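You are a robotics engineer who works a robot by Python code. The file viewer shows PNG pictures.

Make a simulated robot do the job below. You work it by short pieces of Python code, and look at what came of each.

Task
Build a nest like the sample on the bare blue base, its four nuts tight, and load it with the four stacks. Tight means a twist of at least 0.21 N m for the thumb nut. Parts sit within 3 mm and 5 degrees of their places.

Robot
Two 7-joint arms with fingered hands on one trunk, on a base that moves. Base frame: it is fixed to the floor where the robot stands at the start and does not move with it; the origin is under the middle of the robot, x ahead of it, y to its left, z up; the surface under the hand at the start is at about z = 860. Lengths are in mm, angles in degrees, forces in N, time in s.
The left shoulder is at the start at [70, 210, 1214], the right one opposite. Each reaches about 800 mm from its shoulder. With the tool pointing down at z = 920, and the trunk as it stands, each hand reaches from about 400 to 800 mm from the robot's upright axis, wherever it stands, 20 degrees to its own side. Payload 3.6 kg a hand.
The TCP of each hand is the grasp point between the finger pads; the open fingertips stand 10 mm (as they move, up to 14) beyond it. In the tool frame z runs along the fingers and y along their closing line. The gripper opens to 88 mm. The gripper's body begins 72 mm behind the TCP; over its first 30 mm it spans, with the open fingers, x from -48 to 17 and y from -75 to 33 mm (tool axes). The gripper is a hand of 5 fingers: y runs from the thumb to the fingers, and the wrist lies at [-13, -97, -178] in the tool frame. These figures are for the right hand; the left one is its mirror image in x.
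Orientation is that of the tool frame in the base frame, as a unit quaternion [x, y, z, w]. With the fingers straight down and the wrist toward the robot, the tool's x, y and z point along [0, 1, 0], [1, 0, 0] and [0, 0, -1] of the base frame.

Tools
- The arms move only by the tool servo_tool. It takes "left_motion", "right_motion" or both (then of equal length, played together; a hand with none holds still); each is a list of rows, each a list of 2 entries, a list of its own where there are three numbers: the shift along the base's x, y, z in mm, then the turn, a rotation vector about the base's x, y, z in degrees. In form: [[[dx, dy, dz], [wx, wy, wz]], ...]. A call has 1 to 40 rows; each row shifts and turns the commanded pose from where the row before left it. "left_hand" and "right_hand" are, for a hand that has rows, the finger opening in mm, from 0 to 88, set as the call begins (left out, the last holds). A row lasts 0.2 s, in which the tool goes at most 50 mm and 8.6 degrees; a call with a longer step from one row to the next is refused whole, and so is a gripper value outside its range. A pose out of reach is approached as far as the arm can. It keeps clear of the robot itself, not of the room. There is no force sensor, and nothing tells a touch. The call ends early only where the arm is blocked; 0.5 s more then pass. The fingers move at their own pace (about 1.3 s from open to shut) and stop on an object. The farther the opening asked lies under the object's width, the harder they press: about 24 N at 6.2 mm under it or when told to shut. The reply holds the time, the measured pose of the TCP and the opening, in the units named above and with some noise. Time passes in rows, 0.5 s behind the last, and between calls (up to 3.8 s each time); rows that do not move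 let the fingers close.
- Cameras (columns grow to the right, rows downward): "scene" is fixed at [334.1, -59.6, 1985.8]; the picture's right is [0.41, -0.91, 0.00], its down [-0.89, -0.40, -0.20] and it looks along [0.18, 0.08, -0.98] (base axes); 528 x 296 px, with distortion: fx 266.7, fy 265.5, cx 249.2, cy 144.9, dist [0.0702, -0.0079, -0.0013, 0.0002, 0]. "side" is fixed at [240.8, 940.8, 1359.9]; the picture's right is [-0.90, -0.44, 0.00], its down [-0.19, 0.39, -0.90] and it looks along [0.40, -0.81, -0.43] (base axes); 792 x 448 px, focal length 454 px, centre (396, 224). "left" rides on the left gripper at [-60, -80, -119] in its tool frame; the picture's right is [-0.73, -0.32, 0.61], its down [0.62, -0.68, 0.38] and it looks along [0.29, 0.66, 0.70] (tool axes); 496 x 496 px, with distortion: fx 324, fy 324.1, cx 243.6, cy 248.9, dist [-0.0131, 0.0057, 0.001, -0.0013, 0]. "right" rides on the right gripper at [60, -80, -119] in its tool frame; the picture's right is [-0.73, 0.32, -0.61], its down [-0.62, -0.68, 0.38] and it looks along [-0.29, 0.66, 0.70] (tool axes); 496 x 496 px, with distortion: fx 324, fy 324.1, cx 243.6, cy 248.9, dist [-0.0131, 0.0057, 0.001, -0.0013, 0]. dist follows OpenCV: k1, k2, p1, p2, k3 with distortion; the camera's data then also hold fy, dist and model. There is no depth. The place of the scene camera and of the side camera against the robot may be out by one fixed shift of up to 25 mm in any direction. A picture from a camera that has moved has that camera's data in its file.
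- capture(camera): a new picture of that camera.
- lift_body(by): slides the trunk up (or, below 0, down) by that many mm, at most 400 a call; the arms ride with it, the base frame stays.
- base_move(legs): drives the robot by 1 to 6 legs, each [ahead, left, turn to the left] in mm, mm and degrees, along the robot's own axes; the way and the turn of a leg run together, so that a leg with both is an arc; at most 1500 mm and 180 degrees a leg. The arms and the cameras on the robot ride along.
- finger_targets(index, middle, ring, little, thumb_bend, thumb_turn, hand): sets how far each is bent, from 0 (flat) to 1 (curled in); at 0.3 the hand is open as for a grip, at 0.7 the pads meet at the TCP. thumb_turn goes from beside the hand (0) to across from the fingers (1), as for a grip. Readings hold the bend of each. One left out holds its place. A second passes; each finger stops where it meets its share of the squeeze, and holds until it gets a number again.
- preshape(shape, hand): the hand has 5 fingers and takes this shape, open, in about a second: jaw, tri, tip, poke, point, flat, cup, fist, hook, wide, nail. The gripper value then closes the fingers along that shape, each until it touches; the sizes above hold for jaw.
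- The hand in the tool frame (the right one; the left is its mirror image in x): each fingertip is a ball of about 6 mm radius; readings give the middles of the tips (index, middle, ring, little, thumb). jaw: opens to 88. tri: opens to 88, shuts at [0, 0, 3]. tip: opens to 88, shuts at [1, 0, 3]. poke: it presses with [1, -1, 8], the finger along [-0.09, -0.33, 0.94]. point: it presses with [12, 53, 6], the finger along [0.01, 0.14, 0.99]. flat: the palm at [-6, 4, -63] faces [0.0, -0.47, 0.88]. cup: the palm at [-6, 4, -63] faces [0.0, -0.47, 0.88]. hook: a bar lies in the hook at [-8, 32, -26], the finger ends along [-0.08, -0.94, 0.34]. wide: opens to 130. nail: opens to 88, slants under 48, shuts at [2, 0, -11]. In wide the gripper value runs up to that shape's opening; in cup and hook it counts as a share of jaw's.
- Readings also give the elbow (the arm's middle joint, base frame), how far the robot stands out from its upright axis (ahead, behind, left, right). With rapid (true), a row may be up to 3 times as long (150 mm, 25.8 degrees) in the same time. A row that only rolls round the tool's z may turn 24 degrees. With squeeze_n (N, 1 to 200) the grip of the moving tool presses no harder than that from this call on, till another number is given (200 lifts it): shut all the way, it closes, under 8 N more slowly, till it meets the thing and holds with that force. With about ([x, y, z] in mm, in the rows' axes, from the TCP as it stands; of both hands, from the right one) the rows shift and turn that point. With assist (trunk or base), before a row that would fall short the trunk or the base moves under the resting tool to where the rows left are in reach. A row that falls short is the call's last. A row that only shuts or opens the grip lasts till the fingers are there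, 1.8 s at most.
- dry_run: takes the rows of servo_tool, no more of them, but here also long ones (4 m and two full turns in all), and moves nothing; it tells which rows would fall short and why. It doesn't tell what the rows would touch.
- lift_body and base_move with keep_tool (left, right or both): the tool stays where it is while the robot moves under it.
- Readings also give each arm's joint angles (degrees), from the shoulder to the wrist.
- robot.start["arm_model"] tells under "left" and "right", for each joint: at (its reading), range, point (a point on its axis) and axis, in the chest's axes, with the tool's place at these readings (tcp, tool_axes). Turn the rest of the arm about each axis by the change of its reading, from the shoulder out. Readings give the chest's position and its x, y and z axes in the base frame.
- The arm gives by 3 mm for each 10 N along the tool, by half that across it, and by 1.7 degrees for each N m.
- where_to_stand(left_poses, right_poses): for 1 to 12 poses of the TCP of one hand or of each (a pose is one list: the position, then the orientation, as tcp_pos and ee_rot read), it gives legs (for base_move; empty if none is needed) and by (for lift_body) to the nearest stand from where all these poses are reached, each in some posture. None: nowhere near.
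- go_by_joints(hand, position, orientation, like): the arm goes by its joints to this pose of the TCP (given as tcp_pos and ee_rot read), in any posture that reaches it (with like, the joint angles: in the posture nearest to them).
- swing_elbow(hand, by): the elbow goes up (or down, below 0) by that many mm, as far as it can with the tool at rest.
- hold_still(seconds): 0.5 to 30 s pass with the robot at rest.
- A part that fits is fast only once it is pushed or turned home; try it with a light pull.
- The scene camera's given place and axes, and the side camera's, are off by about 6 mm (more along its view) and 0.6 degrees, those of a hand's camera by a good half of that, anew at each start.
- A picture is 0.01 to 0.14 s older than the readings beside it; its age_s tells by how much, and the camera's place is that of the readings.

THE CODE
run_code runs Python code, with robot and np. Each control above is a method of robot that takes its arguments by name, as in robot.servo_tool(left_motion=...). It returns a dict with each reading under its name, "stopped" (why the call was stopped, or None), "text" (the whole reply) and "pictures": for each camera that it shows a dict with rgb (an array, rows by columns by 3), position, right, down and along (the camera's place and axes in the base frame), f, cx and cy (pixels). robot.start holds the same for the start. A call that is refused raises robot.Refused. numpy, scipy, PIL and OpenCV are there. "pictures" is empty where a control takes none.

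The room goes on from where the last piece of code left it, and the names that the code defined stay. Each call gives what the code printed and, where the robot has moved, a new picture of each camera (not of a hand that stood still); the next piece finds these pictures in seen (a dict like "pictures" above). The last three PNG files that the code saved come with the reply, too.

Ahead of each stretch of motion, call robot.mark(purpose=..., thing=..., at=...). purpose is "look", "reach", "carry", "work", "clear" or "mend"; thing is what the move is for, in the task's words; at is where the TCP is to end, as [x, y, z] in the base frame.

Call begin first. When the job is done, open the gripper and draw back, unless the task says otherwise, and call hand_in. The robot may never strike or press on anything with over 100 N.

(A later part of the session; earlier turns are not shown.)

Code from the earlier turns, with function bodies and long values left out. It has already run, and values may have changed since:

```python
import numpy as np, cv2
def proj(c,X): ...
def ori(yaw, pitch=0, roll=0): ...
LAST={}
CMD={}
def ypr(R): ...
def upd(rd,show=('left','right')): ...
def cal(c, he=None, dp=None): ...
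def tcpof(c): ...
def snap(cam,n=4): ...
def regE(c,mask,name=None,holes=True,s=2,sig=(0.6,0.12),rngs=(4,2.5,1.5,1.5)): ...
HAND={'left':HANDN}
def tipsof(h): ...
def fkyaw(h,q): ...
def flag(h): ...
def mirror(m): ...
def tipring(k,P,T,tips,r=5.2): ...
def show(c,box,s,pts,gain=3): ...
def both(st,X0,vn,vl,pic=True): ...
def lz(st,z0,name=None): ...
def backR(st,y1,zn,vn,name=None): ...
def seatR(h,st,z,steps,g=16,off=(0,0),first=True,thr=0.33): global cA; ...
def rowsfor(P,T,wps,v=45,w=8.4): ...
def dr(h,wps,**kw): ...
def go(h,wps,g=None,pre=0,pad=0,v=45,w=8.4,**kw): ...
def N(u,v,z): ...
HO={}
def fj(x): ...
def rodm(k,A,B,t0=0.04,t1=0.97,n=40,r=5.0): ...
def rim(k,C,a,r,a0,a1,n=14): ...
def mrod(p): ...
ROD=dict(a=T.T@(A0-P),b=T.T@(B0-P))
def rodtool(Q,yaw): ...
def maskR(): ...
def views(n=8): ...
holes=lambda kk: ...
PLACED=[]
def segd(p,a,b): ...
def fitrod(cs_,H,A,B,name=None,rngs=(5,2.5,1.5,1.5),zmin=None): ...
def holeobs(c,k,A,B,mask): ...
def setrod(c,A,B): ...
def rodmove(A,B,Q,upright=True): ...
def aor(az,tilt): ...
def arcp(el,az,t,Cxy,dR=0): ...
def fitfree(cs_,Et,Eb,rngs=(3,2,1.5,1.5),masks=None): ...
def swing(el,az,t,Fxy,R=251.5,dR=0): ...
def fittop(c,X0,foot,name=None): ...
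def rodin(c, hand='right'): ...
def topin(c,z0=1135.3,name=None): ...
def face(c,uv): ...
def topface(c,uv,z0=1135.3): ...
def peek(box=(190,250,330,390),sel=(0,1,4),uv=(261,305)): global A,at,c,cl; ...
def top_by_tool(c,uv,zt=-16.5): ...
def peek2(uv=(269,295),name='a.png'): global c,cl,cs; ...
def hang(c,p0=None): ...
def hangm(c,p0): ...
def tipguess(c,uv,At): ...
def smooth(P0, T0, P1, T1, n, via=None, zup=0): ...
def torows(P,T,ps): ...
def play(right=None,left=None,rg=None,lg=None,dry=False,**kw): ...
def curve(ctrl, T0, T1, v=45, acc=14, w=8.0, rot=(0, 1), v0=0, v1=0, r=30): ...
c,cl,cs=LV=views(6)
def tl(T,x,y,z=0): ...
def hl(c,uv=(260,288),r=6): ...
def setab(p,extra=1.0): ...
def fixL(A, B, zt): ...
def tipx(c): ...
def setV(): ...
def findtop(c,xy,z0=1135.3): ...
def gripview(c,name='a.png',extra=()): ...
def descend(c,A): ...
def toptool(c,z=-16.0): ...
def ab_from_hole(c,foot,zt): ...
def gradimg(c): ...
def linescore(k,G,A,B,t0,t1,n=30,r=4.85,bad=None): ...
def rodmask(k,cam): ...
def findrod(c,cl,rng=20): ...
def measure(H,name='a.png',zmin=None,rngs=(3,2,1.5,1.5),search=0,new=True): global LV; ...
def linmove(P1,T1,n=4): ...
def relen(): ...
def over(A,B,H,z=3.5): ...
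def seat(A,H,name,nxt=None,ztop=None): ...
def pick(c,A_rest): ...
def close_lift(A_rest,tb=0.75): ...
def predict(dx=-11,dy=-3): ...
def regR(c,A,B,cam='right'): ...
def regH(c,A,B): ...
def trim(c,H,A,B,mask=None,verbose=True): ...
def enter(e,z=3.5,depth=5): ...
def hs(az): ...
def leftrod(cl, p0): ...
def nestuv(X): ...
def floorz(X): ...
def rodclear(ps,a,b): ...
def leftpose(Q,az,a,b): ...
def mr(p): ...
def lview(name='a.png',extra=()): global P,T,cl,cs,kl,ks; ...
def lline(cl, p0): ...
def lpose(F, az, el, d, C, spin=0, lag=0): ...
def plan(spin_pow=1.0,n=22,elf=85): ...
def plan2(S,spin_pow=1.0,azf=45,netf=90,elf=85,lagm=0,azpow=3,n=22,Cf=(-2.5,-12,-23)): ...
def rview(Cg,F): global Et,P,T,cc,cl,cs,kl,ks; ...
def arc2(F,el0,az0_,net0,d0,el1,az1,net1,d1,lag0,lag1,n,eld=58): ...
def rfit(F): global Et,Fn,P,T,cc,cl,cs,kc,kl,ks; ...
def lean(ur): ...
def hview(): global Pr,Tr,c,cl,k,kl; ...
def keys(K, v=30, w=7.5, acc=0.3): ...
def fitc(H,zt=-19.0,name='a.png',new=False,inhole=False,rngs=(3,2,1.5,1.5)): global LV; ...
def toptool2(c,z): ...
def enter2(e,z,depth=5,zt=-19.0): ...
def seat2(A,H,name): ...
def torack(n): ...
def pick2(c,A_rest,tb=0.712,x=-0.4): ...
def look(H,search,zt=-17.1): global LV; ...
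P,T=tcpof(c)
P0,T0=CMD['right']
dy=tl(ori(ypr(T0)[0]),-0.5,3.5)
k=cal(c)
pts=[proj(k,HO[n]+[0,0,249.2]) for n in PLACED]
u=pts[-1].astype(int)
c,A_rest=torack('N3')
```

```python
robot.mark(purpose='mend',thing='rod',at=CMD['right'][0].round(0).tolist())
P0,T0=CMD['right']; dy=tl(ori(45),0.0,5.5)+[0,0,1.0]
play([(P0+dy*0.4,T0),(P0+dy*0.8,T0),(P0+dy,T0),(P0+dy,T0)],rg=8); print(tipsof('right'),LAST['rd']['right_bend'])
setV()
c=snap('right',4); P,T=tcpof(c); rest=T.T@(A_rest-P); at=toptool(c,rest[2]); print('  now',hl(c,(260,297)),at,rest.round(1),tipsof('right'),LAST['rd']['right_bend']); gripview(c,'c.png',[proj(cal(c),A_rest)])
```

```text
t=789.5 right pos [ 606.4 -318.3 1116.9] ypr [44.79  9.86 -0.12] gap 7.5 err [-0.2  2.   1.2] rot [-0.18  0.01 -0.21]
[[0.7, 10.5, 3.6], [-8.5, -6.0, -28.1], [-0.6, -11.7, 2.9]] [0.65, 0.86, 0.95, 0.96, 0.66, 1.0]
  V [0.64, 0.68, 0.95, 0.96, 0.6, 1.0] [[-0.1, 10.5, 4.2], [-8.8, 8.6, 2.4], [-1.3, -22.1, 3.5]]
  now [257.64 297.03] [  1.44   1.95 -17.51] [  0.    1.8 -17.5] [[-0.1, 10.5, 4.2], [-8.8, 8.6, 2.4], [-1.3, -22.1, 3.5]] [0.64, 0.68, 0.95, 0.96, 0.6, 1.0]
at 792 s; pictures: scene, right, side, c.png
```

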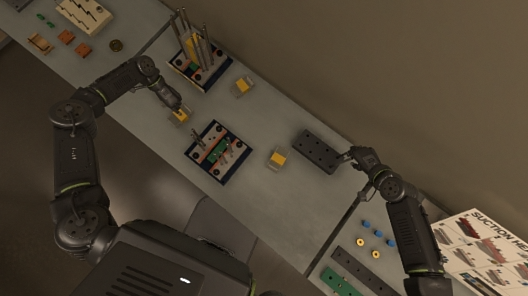

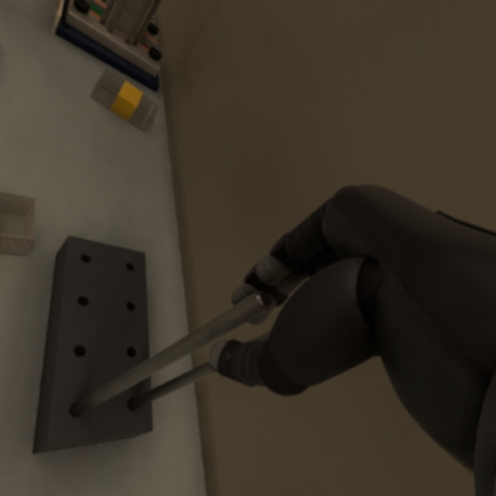

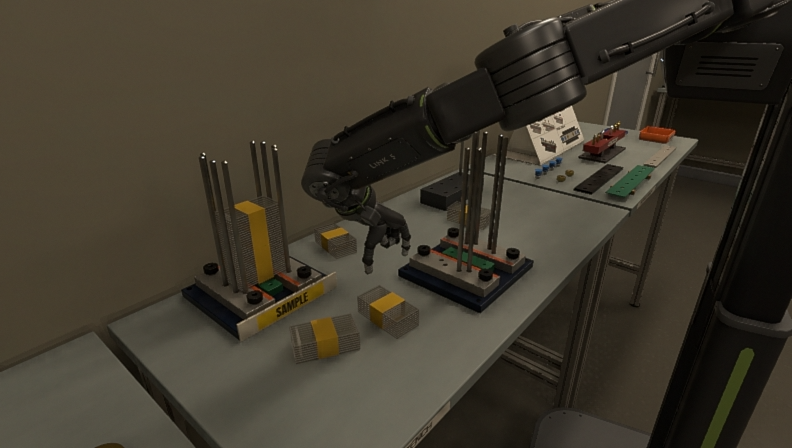

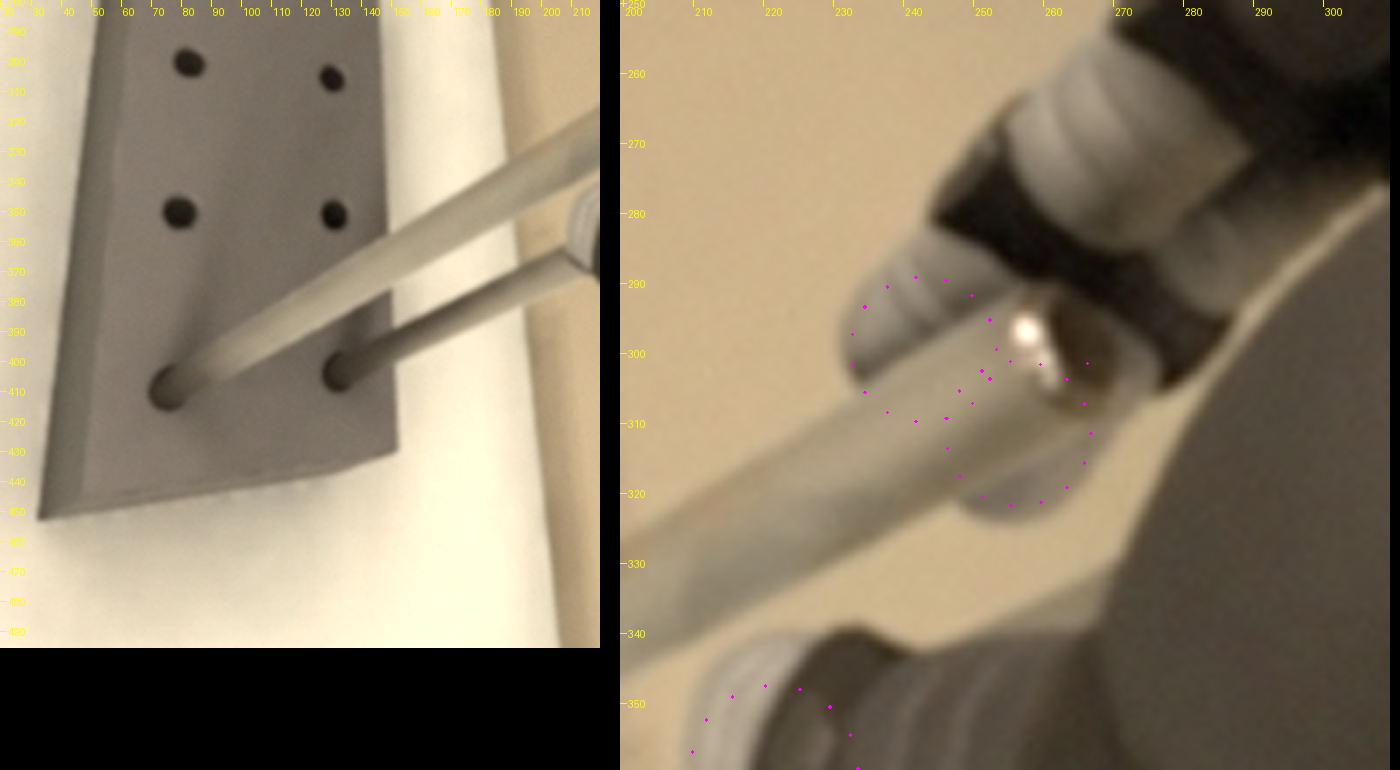

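```python
def seatV(dx,dy,tb=0.714):
    P0,T0=CMD['right']; o=ori(ypr(T0)[0])
    play([(P0+tl(o,dx,0),T0),(P0+tl(o,dx,dy*0.5),T0),(P0+tl(o,dx,dy),T0)])
    c=snap('right',4); P,T=tcpof(c); rest=T.T@(A_rest-P); at=toptool(c,rest[2]); print('  seated',hl(c,(260,297)),at,rest.round(1),tipsof('right'),LAST['rd']['right_bend'])
    gripview(c,'c.png')
    if not(-2.0<at[0]<-0.05 and 2<at[1]<7 and LAST['rd']['right_bend'][1]<0.715): raise RuntimeError('not seated')
    return closeV(tb)
def closeV(tb=0.714):
    rd=robot.finger_targets(thumb_bend=tb,hand='right'); upd(rd,[]); print('  ',tipsof('right'),rd['right_bend'])
    c=snap('right',4); P,T=tcpof(c); rest=T.T@(A_rest-P); at=toptool(c,rest[2]); h0=hl(c); print('  gripped',h0,at,rest.round(2)); gripview(c,'b.png')
    if not(-2<at[0]<1.6 and at[1]>5.5 and tipsof('right')[2][1]<3): raise RuntimeError('grip odd')
    robot.mark(purpose='carry',thing='rod',at=(P+[0,0,32]).round(0).tolist())
    P0,T0=CMD['right']; d=T@(rest-at)*[1,1,0]
    play([(P0+d+[0,0,1],T0),(P0+d+[0,0,9],T0),(P0+d+[0,0,22],T0),(P0+d+[0,0,32],T0)])
    c=snap('right',4); print('  lifted',hl(c),toptool(c,rest[2]),tipsof('right'),LAST['rd']['right_bend']); gripview(c)
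    if np.linalg.norm(hl(c)-h0)>2.5: raise RuntimeError('slipped')
    ab_from_hole(c,A_rest,rest[2]); return c
c=seatV(2.4,-3.5)
```

```text
t=793.3 right pos [ 602.  -319.2 1116.3] ypr [44.79  9.86 -0.12] gap 15.4 err [-0.5  1.9  0.6] rot [-0.18  0.01 -0.21]
  seated [263.21 297.79] [ -1.59   3.84 -17.2 ] [ -1.5   4.8 -17.2] [[0.0, 8.7, 3.6], [-8.8, 8.6, 2.4], [-1.3, -22.1, 3.5]] [0.65, 0.68, 0.95, 0.96, 0.6, 1.0]
   [[0.0, 12.8, 4.8], [-10.4, 9.9, 4.1], [0.3, -4.0, 1.5]] [0.61, 0.66, 0.95, 0.96, 0.7, 1.0]
  gripped [266.14 289.9 ] [ -1.55   8.26 -17.45] [ -1.36   4.96 -17.45]
t=795.7 right pos [ 599.9 -321.3 1150. ] ypr [44.79  9.86 -0.12] gap 2.3 err [-0.1  1.9  2.3] rot [-0.18  0.01 -0.21]
  lifted [265.52 290.22] [ -1.29   7.87 -17.45] [[0.0, 12.8, 4.8], [-8.9, 9.7, 4.3], [0.3, -4.0, 1.5]] [0.61, 0.66, 0.95, 0.96, 0.71, 1.0]
{'a': array([ -1.29,   7.87, -17.45]), 'b': array([ -1.67, -37.4 , 248.22])}
at 796 s; pictures: scene, right, side, c.png, b.png, a.png
```

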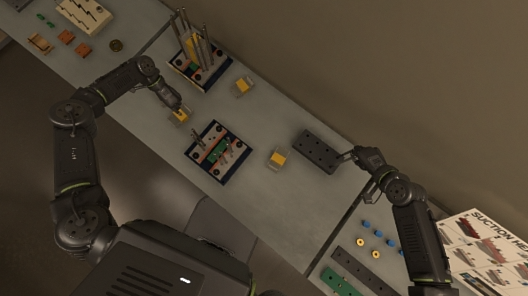

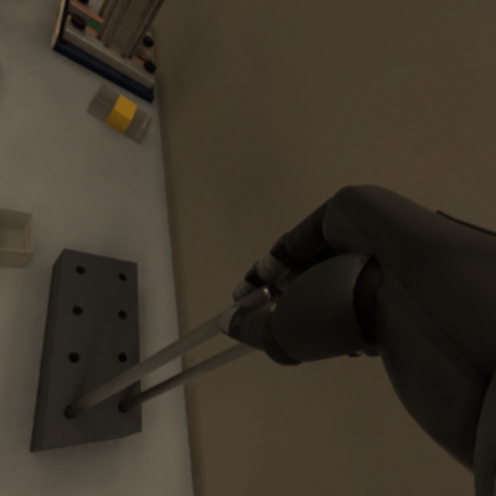

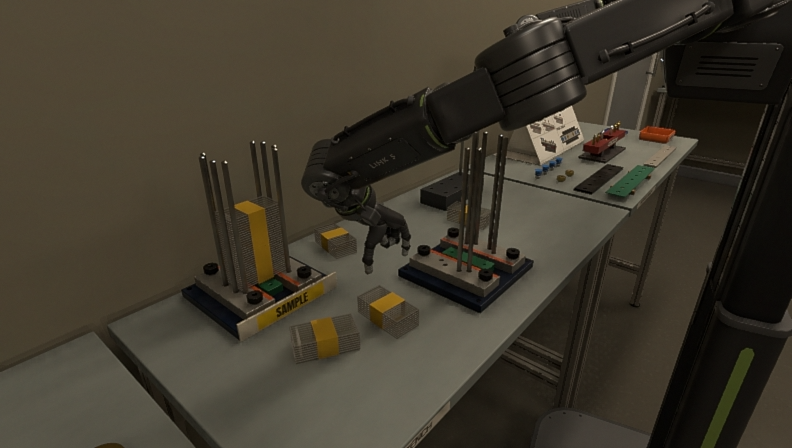

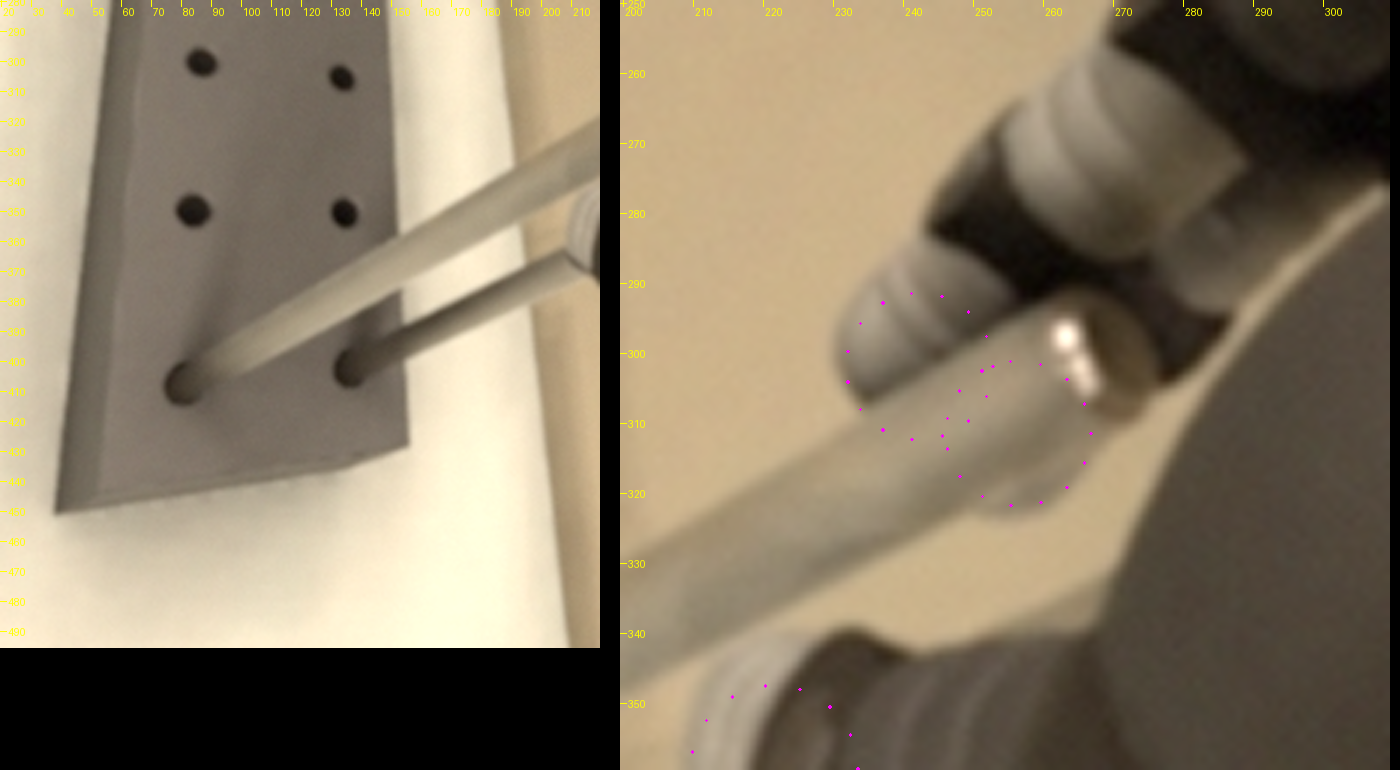

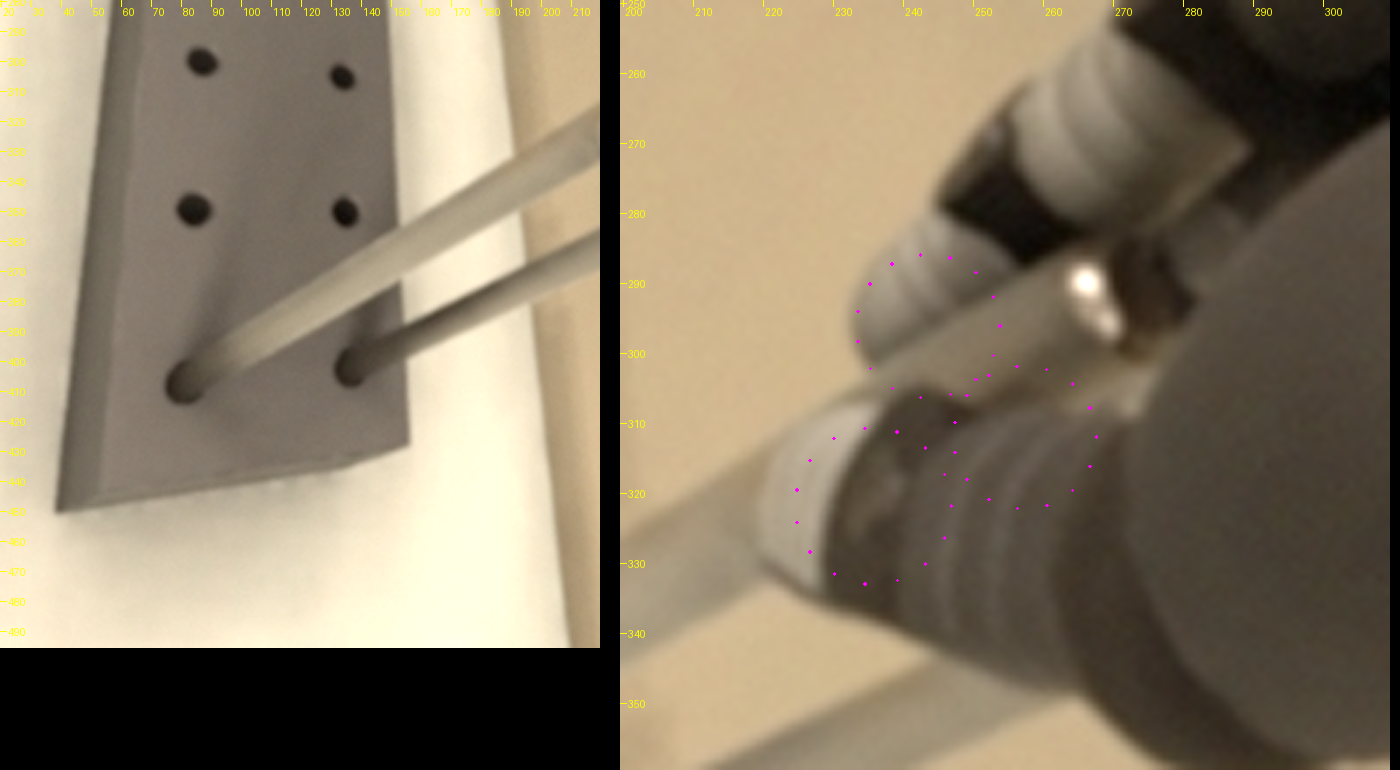

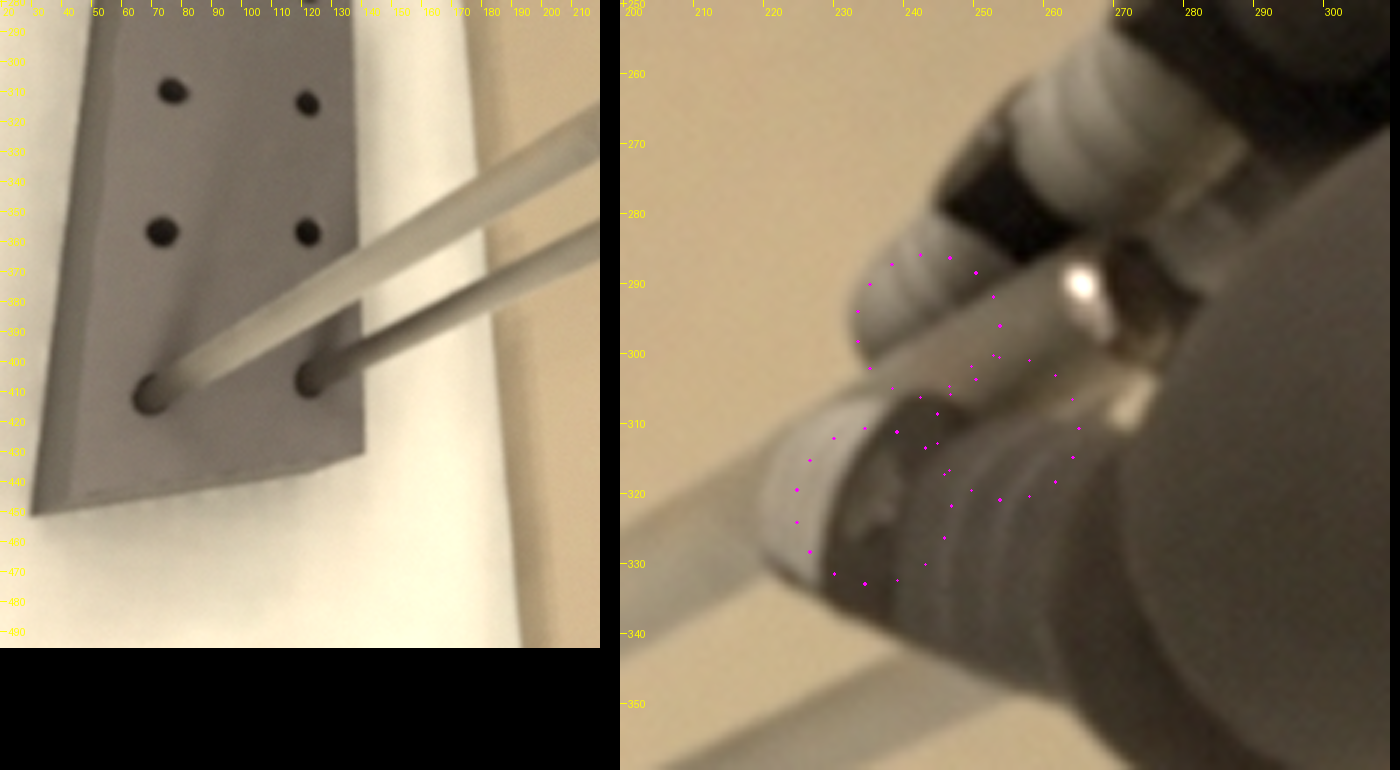

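```python
H=HO['Lfe']; predict(-2,-4)
P1,T1=rodtool(H+[5,-3,18],48); P0,T0=CMD['right']; print(P1,ypr(T1))
rp=curve([P0,P0+[0,0,30],np.array([560,70,P0[2]+32]),P1],T0,T1,v=32,acc=5.5,rot=(0.1,0.85),r=[12,60])
cl_=rodclear(rp,ROD['a'],ROD['b']); print(cl_); assert min(x[1] for x in cl_)>8 and min(x[0] for x in cl_)>15
robot.mark(purpose='carry',thing='rod',at=P1.round(0).tolist())
play(rp); A,B=look(H,18,zt=-17.3)
```

```text
[ 508.14  178.04 1166.52] [48.05 10.54  0.51]
[(400, 35), (400, 44), (398, 58), (380, 62), (356, 62), (326, 62), (296, 62), (266, 62), (237, 25), (207, 25), (178, 26), (150, 26), (123, 63), (97, 63), (75, 63), (57, 44), (48, 23), (51, 20), (62, 17), (50, 15), (38, 14), (32, 13), (29, 12)]
t=801.4 right pos [ 508.2  179.8 1168.1] ypr [47.63 10.3   0.42] gap 2.2 err [0.1 1.8 1.6] rot [-0.23  0.1  -0.41]
  regE dp [-1.22 -1.03 -0.07 -0.12  0.06  0.02] n 86 med 0.39 |  regE dp [-1.29 -2.21 -1.49 -0.14 -0.07  0.12] n 212 med 0.31 |
   search [ -1.23   8.22 -17.3 ] [  1.3 -40.9 247.7] 0.49
   regR [-0.82 -2.01  0.37 -0.01  0.04 -0.02] holes 1 [[0.0, 0.0]] rod pts 57 0.5
  fitc tip-hole [-1.42 -0.13 18.54] top-hole [  4.58  -1.9  287.96] [116, 61, 92] 0.71
   in tool [ -1.5   8.9 -17.2] [  1.7 -42.2 247.4] [[0.0, 12.8, 4.8], [-8.9, 9.7, 4.3], [1.0, -4.0, 1.9]]
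[265.42 289.65]
at 801 s; pictures: scene, right, side, a.png
```

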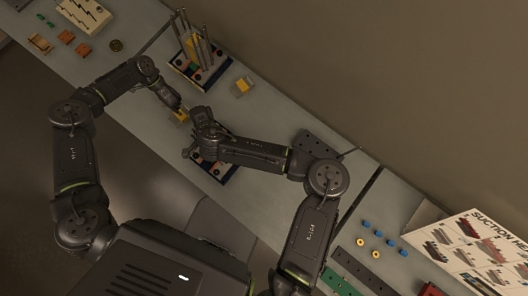

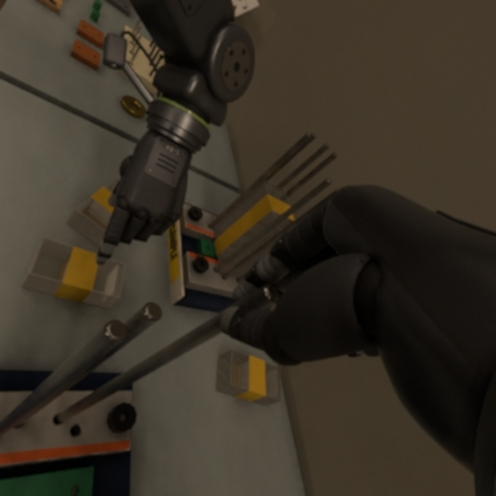

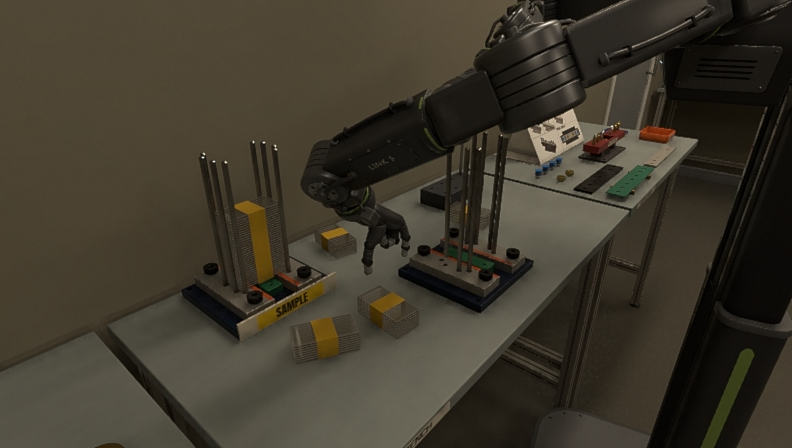

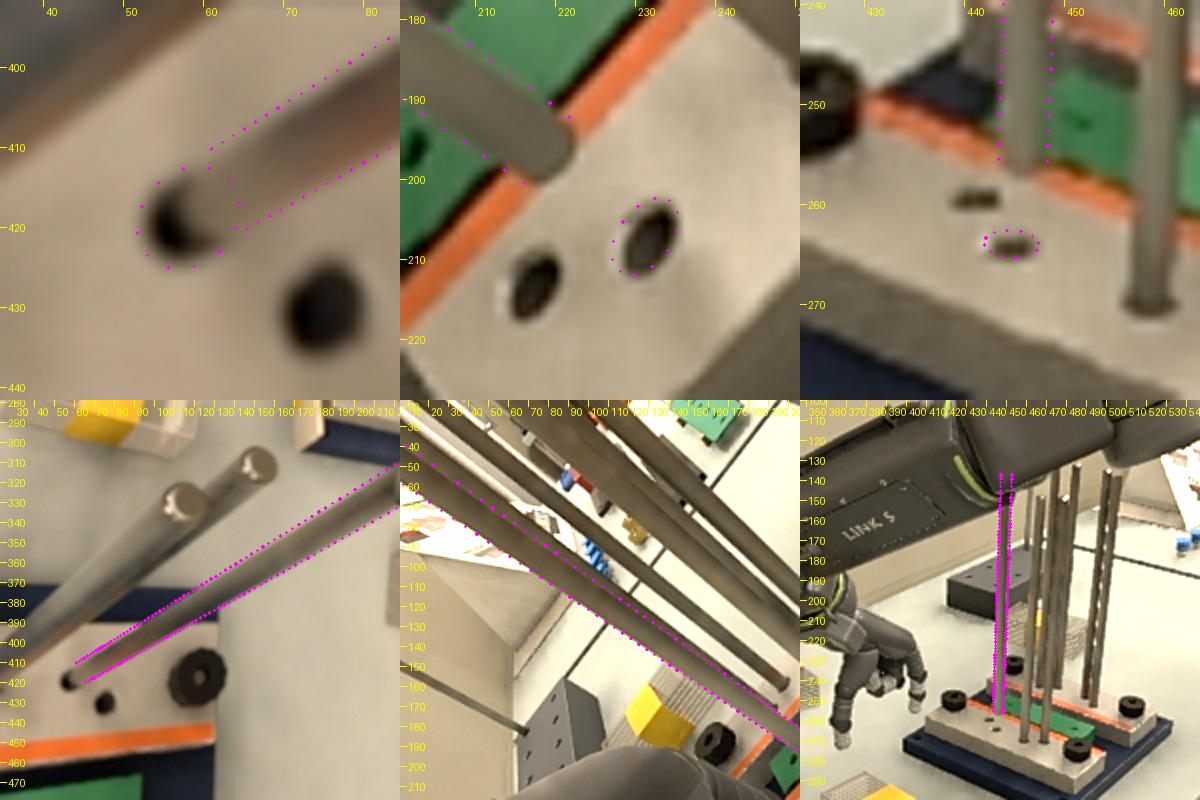

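```python
play(linmove(*rodmove(A,B,H+[0,0,4.5]),3)); A,B=look(H,5,zt=-17.3)
RODk=dict(ROD); A2,B2=measure(H,name='b.png',new=False,rngs=(2.5,2,1.5,1.5)); ROD.update(RODk)
```

```text
t=802.4 right pos [ 502.3  181.7 1154.3] ypr [47.68 10.71 -0.65] gap 2.2 err [-1.7  1.9  1.8] rot [-0.28  0.3  -0.37]
  regE dp [-1.46 -0.55 -0.4  -0.07  0.09 -0.01] n 89 med 0.3 |  regE dp [-1.29 -1.73 -1.06 -0.09 -0.02  0.14] n 208 med 0.3 |
   search [ -1.02   8.39 -17.3 ] [ -3.8 -43.7 247.1] 0.492
   regR [-1.87 -1.53  0.    0.03  0.09 -0.01] holes 0  rod pts 58 0.55
  fitc tip-hole [ 2.32 -6.86  5.78] top-hole [ -0.16  -0.22 275.18] [115, 68, 100] 0.58
   in tool [ -1.2   9.9 -17. ] [ -4.5 -43.5 247.1] [[0.0, 12.8, 4.8], [-8.9, 9.7, 4.3], [1.0, -4.0, 1.9]]
[265.21 289.1 ]
   regR [-1.89 -1.57  0.    0.03  0.09 -0.02] holes 0  rod pts 58 0.58
   no holes left
   no holes side
  ROD tip-hole [ 2.16 -6.9   5.71] top-hole [  0.06  -0.09 275.77] tilt [-0.45  1.44] L 270.2 [('right', 128, 0.32), ('left', 83, 0.2), ('side', 120, 0.25)]
   in tool [ -1.3  10.3 -17.5] [ -4.4 -43.6 247.2] [[0.0, 12.8, 4.8], [-8.9, 9.7, 4.3], [1.0, -4.0, 1.9]]
at 802 s; pictures: scene, right, side, a.png, b.png
```

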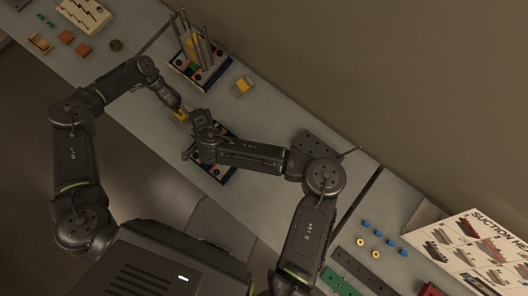

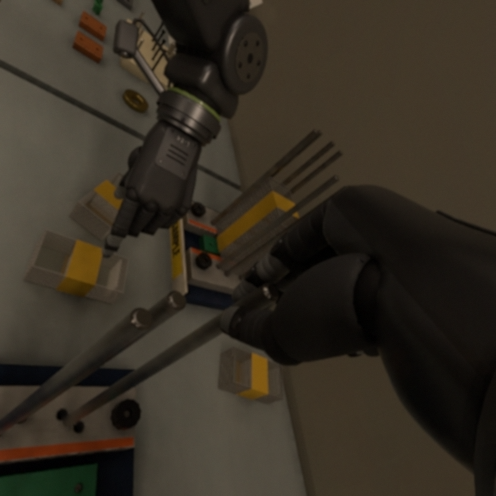

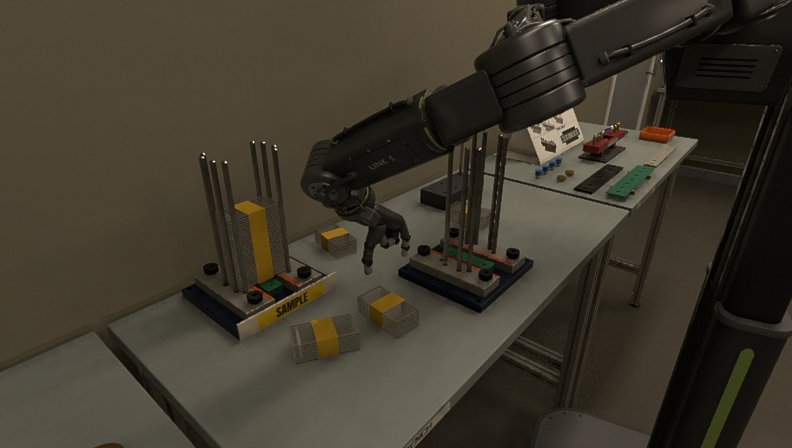

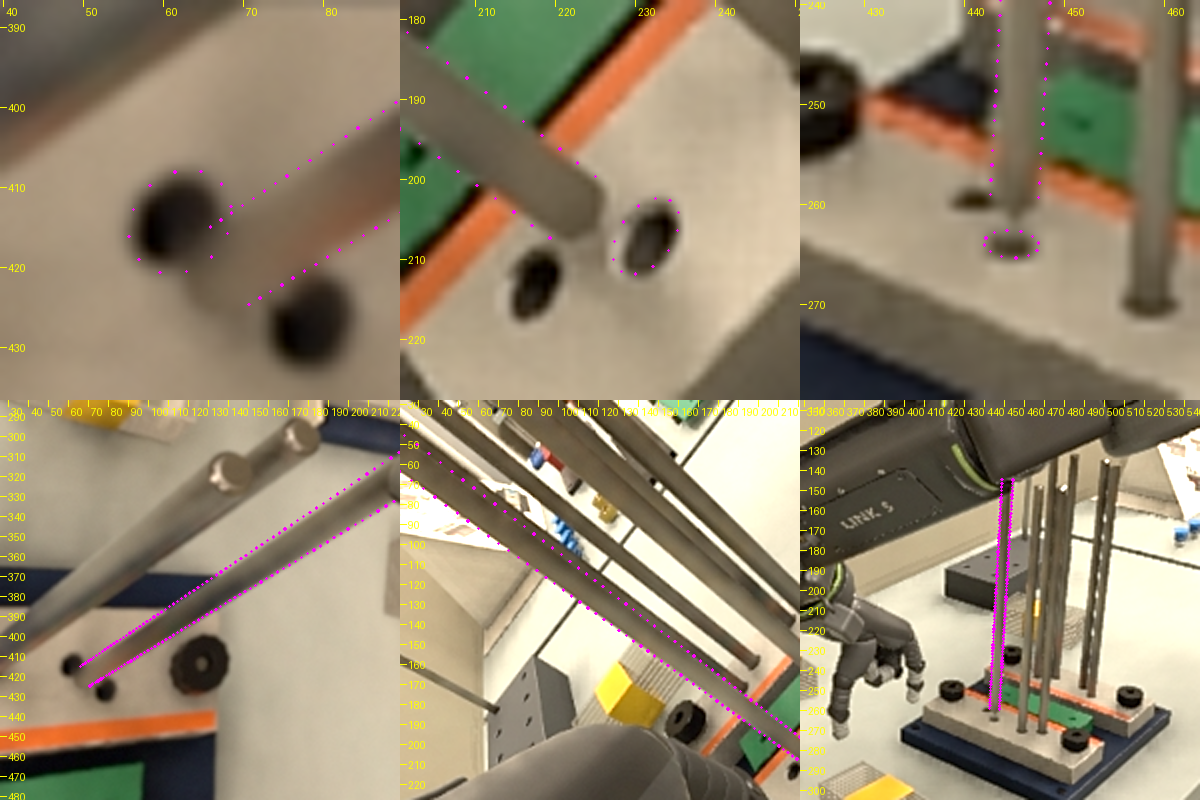

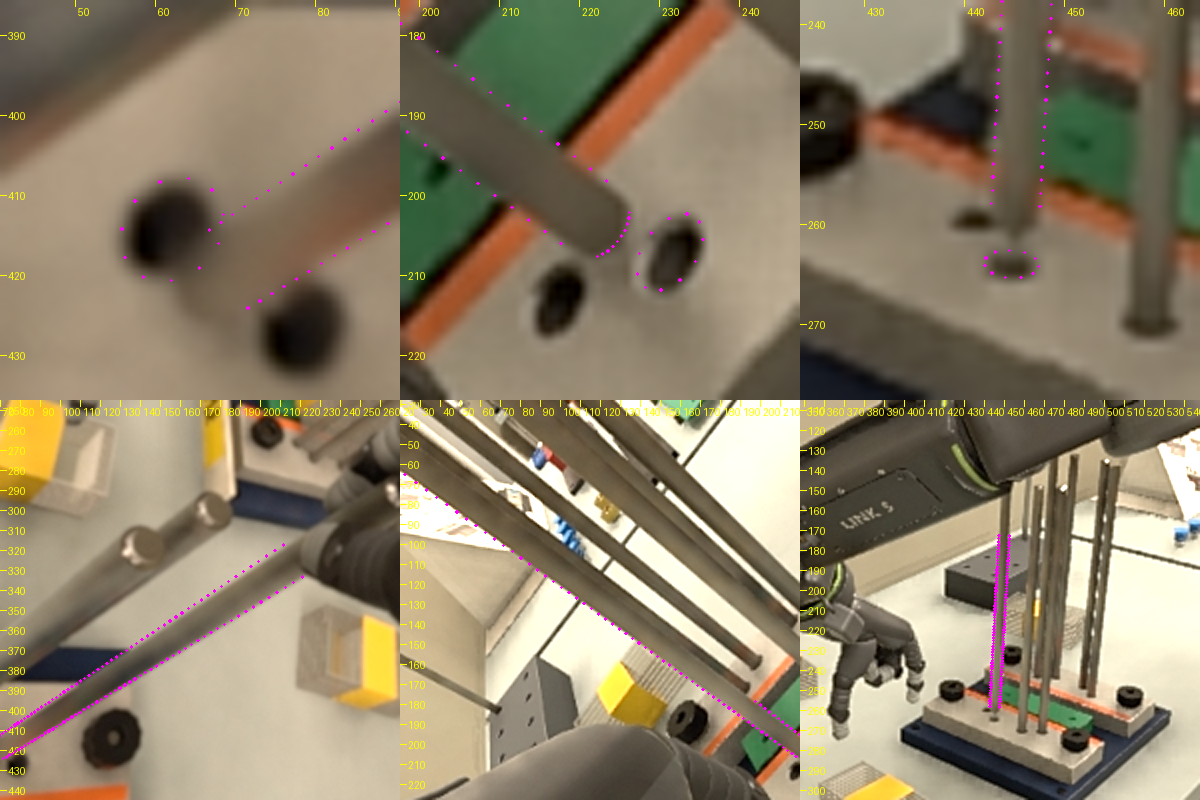

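```python
A,B=look(H,5,zt=-17.3)
rd=robot.hold_still(seconds=0.6); upd(rd,[]); A,B=look(H,8,zt=-17.3)
```

```text
regE dp [-0.61 -0.63 -2.05 -0.05  0.07 -0.06] n 90 med 0.3 |  regE dp [-1.26 -1.63 -1.11 -0.12 -0.02  0.14] n 205 med 0.29 |
   search [ -1.02   8.4  -17.3 ] [ -4.  -45.5 246.7] 0.498
   regR [-1.81 -1.52  0.    0.04  0.09 -0.02] holes 0  rod pts 58 0.57
  fitc tip-hole [ 2.32 -6.86  5.78] top-hole [ -0.14  -0.19 275.19] [115, 68, 100] 0.72
   in tool [ -1.2   9.9 -17. ] [ -4.5 -43.6 247.1] [[0.0, 12.8, 4.8], [-8.9, 9.7, 4.3], [1.0, -4.0, 1.9]]
[265.21 289.09]
  regE dp [-0.61 -0.64 -2.17 -0.07  0.06 -0.04] n 90 med 0.3 |  regE dp [-1.13 -1.74 -0.98 -0.06 -0.03  0.12] n 200 med 0.29 |
   search [ -1.2    8.37 -17.3 ] [ -3.  -45.6 246.7] 0.496
   regR [-2.13 -1.64 -0.   -0.02  0.07 -0.02] holes 0  rod pts 58 0.43
  fitc tip-hole [ 1.51 -6.84  5.71] top-hole [ -0.26  -0.22 275.12] [114, 68, 100] 0.65
   in tool [ -1.4  10.  -17. ] [ -4.  -43.6 247.1] [[0.0, 12.8, 4.8], [-8.9, 9.7, 4.3], [1.0, -4.0, 1.9]]
[265.46 289.36]
at 803 s; pictures: scene, side, a.png
```

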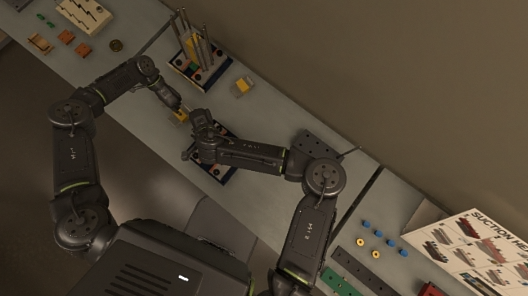

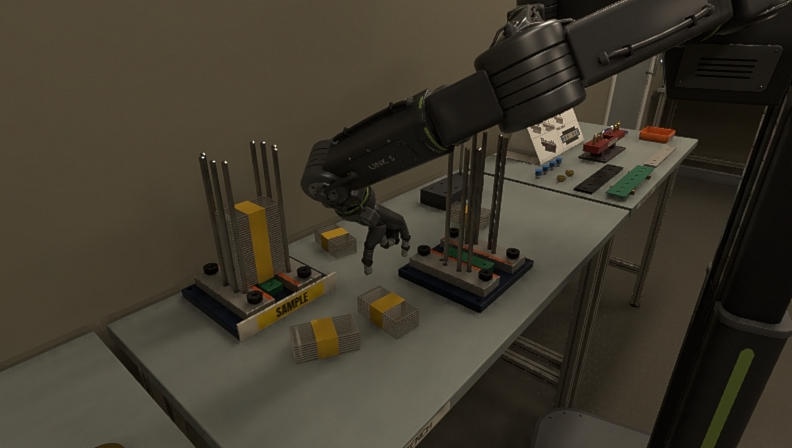

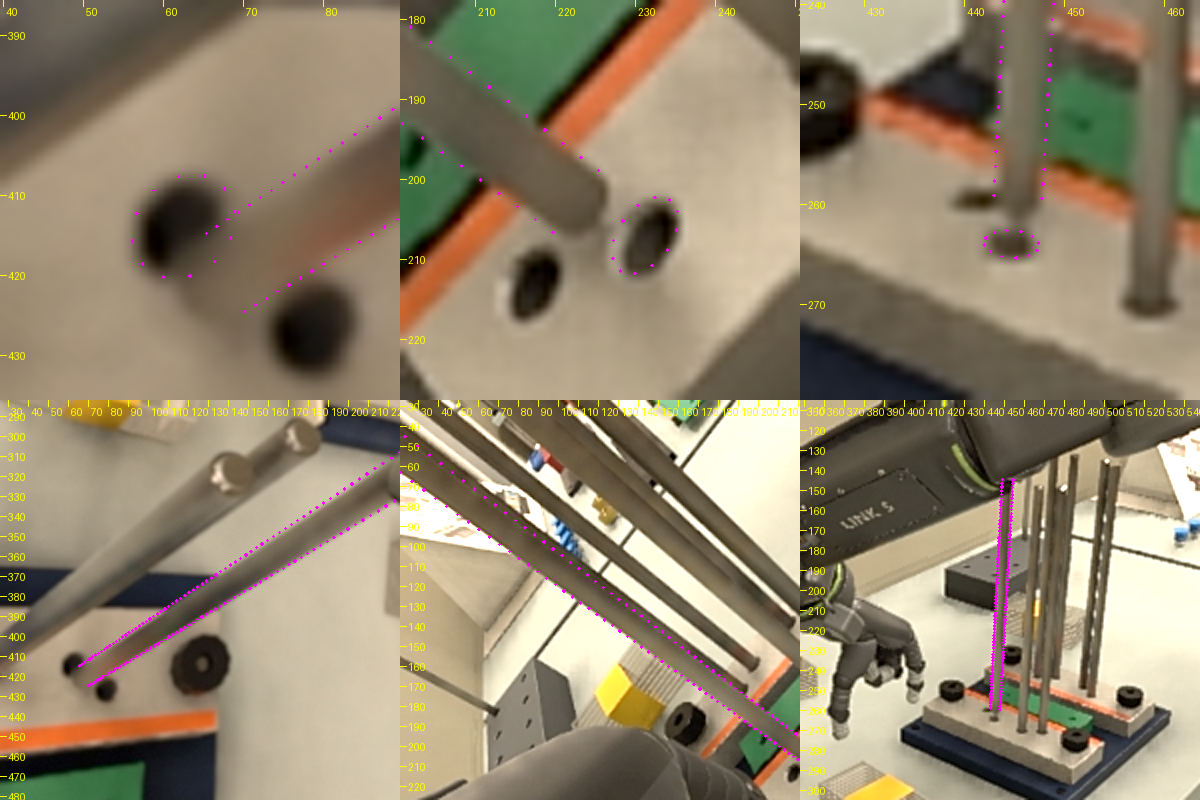

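```python
P0,T0=CMD['right']; d=H+[0,0,3.8]-B
play([(P0+d*f,T0) for f in (0.15,0.45,0.78,1.0)]); A,B=look(H,5,zt=-17.3)
RODk=dict(ROD); A2,B2=measure(H,name='b.png',new=False,rngs=(2.5,2,1.5,1.5)); ROD.update(RODk)
```

```text
t=804.1 right pos [ 502.4  188.2 1151.3] ypr [47.68 10.71 -0.65] gap 2.2 err [-0.1  1.6  0.7] rot [-0.28  0.3  -0.37]
  regE dp [-0.95 -1.05 -0.69 -0.1   0.06 -0.01] n 92 med 0.29 |  regE dp [-1.04 -2.15 -1.28 -0.09 -0.03  0.09] n 208 med 0.3 |
   search [ -1.47   8.34 -17.3 ] [ -1.5 -44.1 247. ] 0.496
   regR [-0.87 -2.03  0.09  0.03  0.09 -0.01] holes 1 [[0.0, 0.0]] rod pts 12 0.85
  fitc tip-hole [-0.85  1.05  3.75] top-hole [ -0.84   6.05 273.21] [116, 71, 102] 0.75
   in tool [ -1.4   9.2 -17.1] [ -1.8 -44.6 246.9] [[0.0, 12.8, 4.8], [-8.9, 9.7, 4.3], [1.0, -4.0, 1.9]]
[265.84 289.76]
   regR [-0.86 -2.04  0.07  0.03  0.09 -0.01] holes 1 [[0.0, 0.0]] rod pts 12 0.83
   no holes left
   no holes side
  ROD tip-hole [-1.01  0.88  3.67] top-hole [ -0.66   6.49 274.26] tilt [0.07 1.19] L 270.6 [('right', 128, 0.39), ('left', 85, 0.21), ('side', 120, 0.25)]
   in tool [ -1.2   9.8 -18.1] [ -1.8 -44.8 247. ] [[0.0, 12.8, 4.8], [-8.9, 9.7, 4.3], [1.0, -4.0, 1.9]]
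at 804 s; pictures: scene, right, side, a.png, b.png
```

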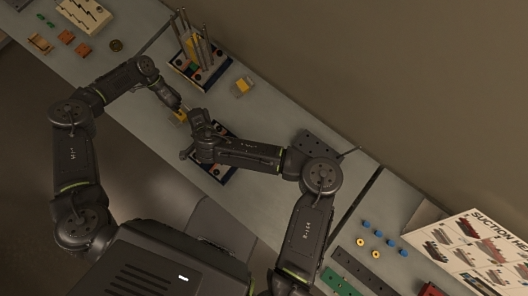

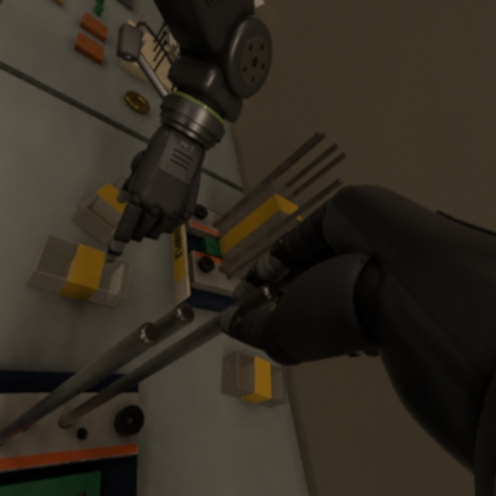

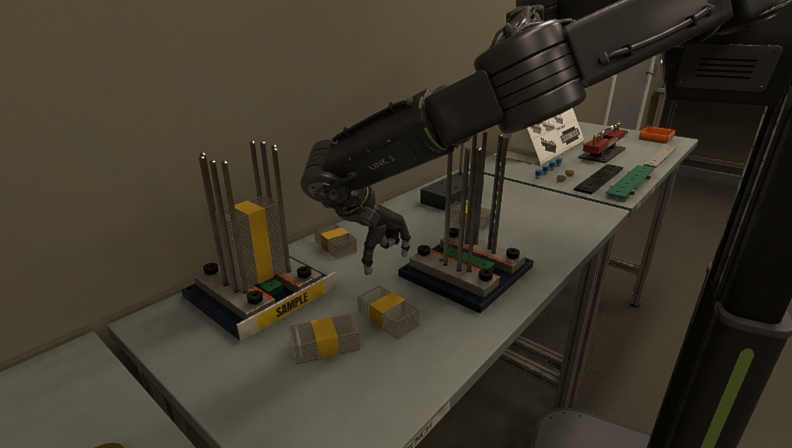

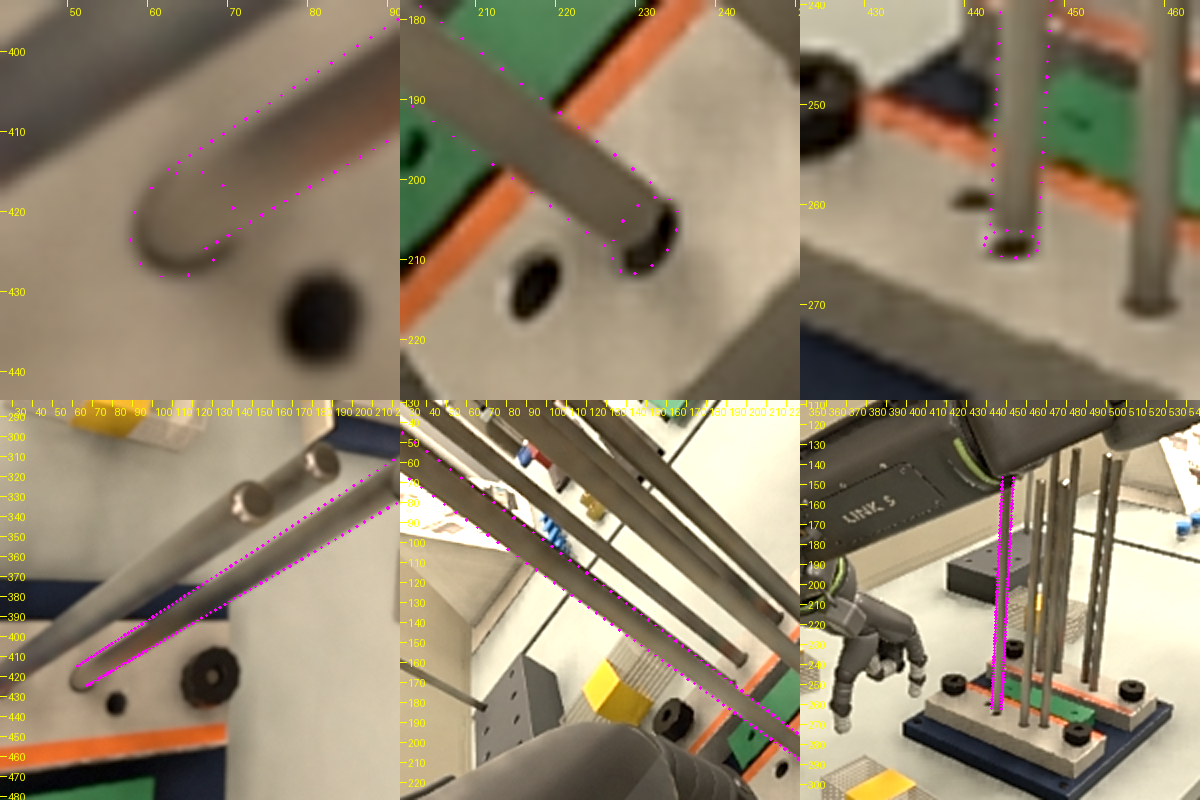

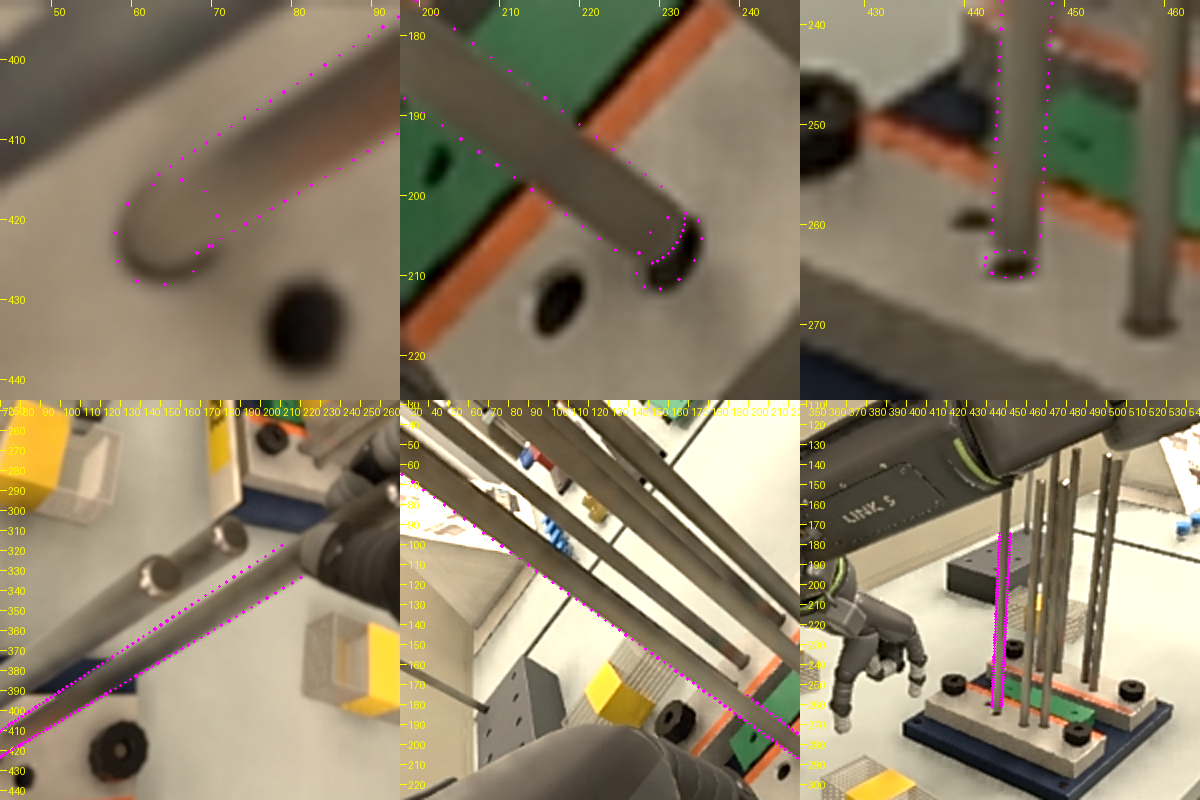

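```python
A,B=enter2(np.array([-0.85,0.9]),3.7,zt=-17.2)
```

```text
t=805.6 right pos [ 501.8  186.5 1146.9] ypr [47.78 10.97 -0.69] gap 0.0 err [-1.5  0.8  5. ] rot [-0.11  0.1  -0.26]
  regE dp [-1.   -1.2  -0.45 -0.12  0.04 -0.03] n 89 med 0.3 |  regE dp [-0.73 -1.57 -0.63 -0.04 -0.03  0.1 ] n 201 med 0.39 |
   regR [-0.74 -2.13  0.22  0.01  0.08 -0.02] holes 1 [[0.0, 0.1]] rod pts 15 0.37
  fitc tip-hole [-3.74  2.82 -1.07] top-hole [ -0.18   6.07 268.38] [116, 71, 104] 0.71
   in tool [ -0.9  10.6 -17.4] [  2.3 -45.  246.3] [[0.0, 12.8, 4.8], [-9.3, 9.1, 4.8], [1.4, -0.6, 0.2]]
[268.99 285.9 ] [[0.0, 12.8, 4.8], [-9.3, 9.1, 4.8], [1.4, -0.6, 0.2]]
at 806 s; pictures: scene, right, side, a.png
```

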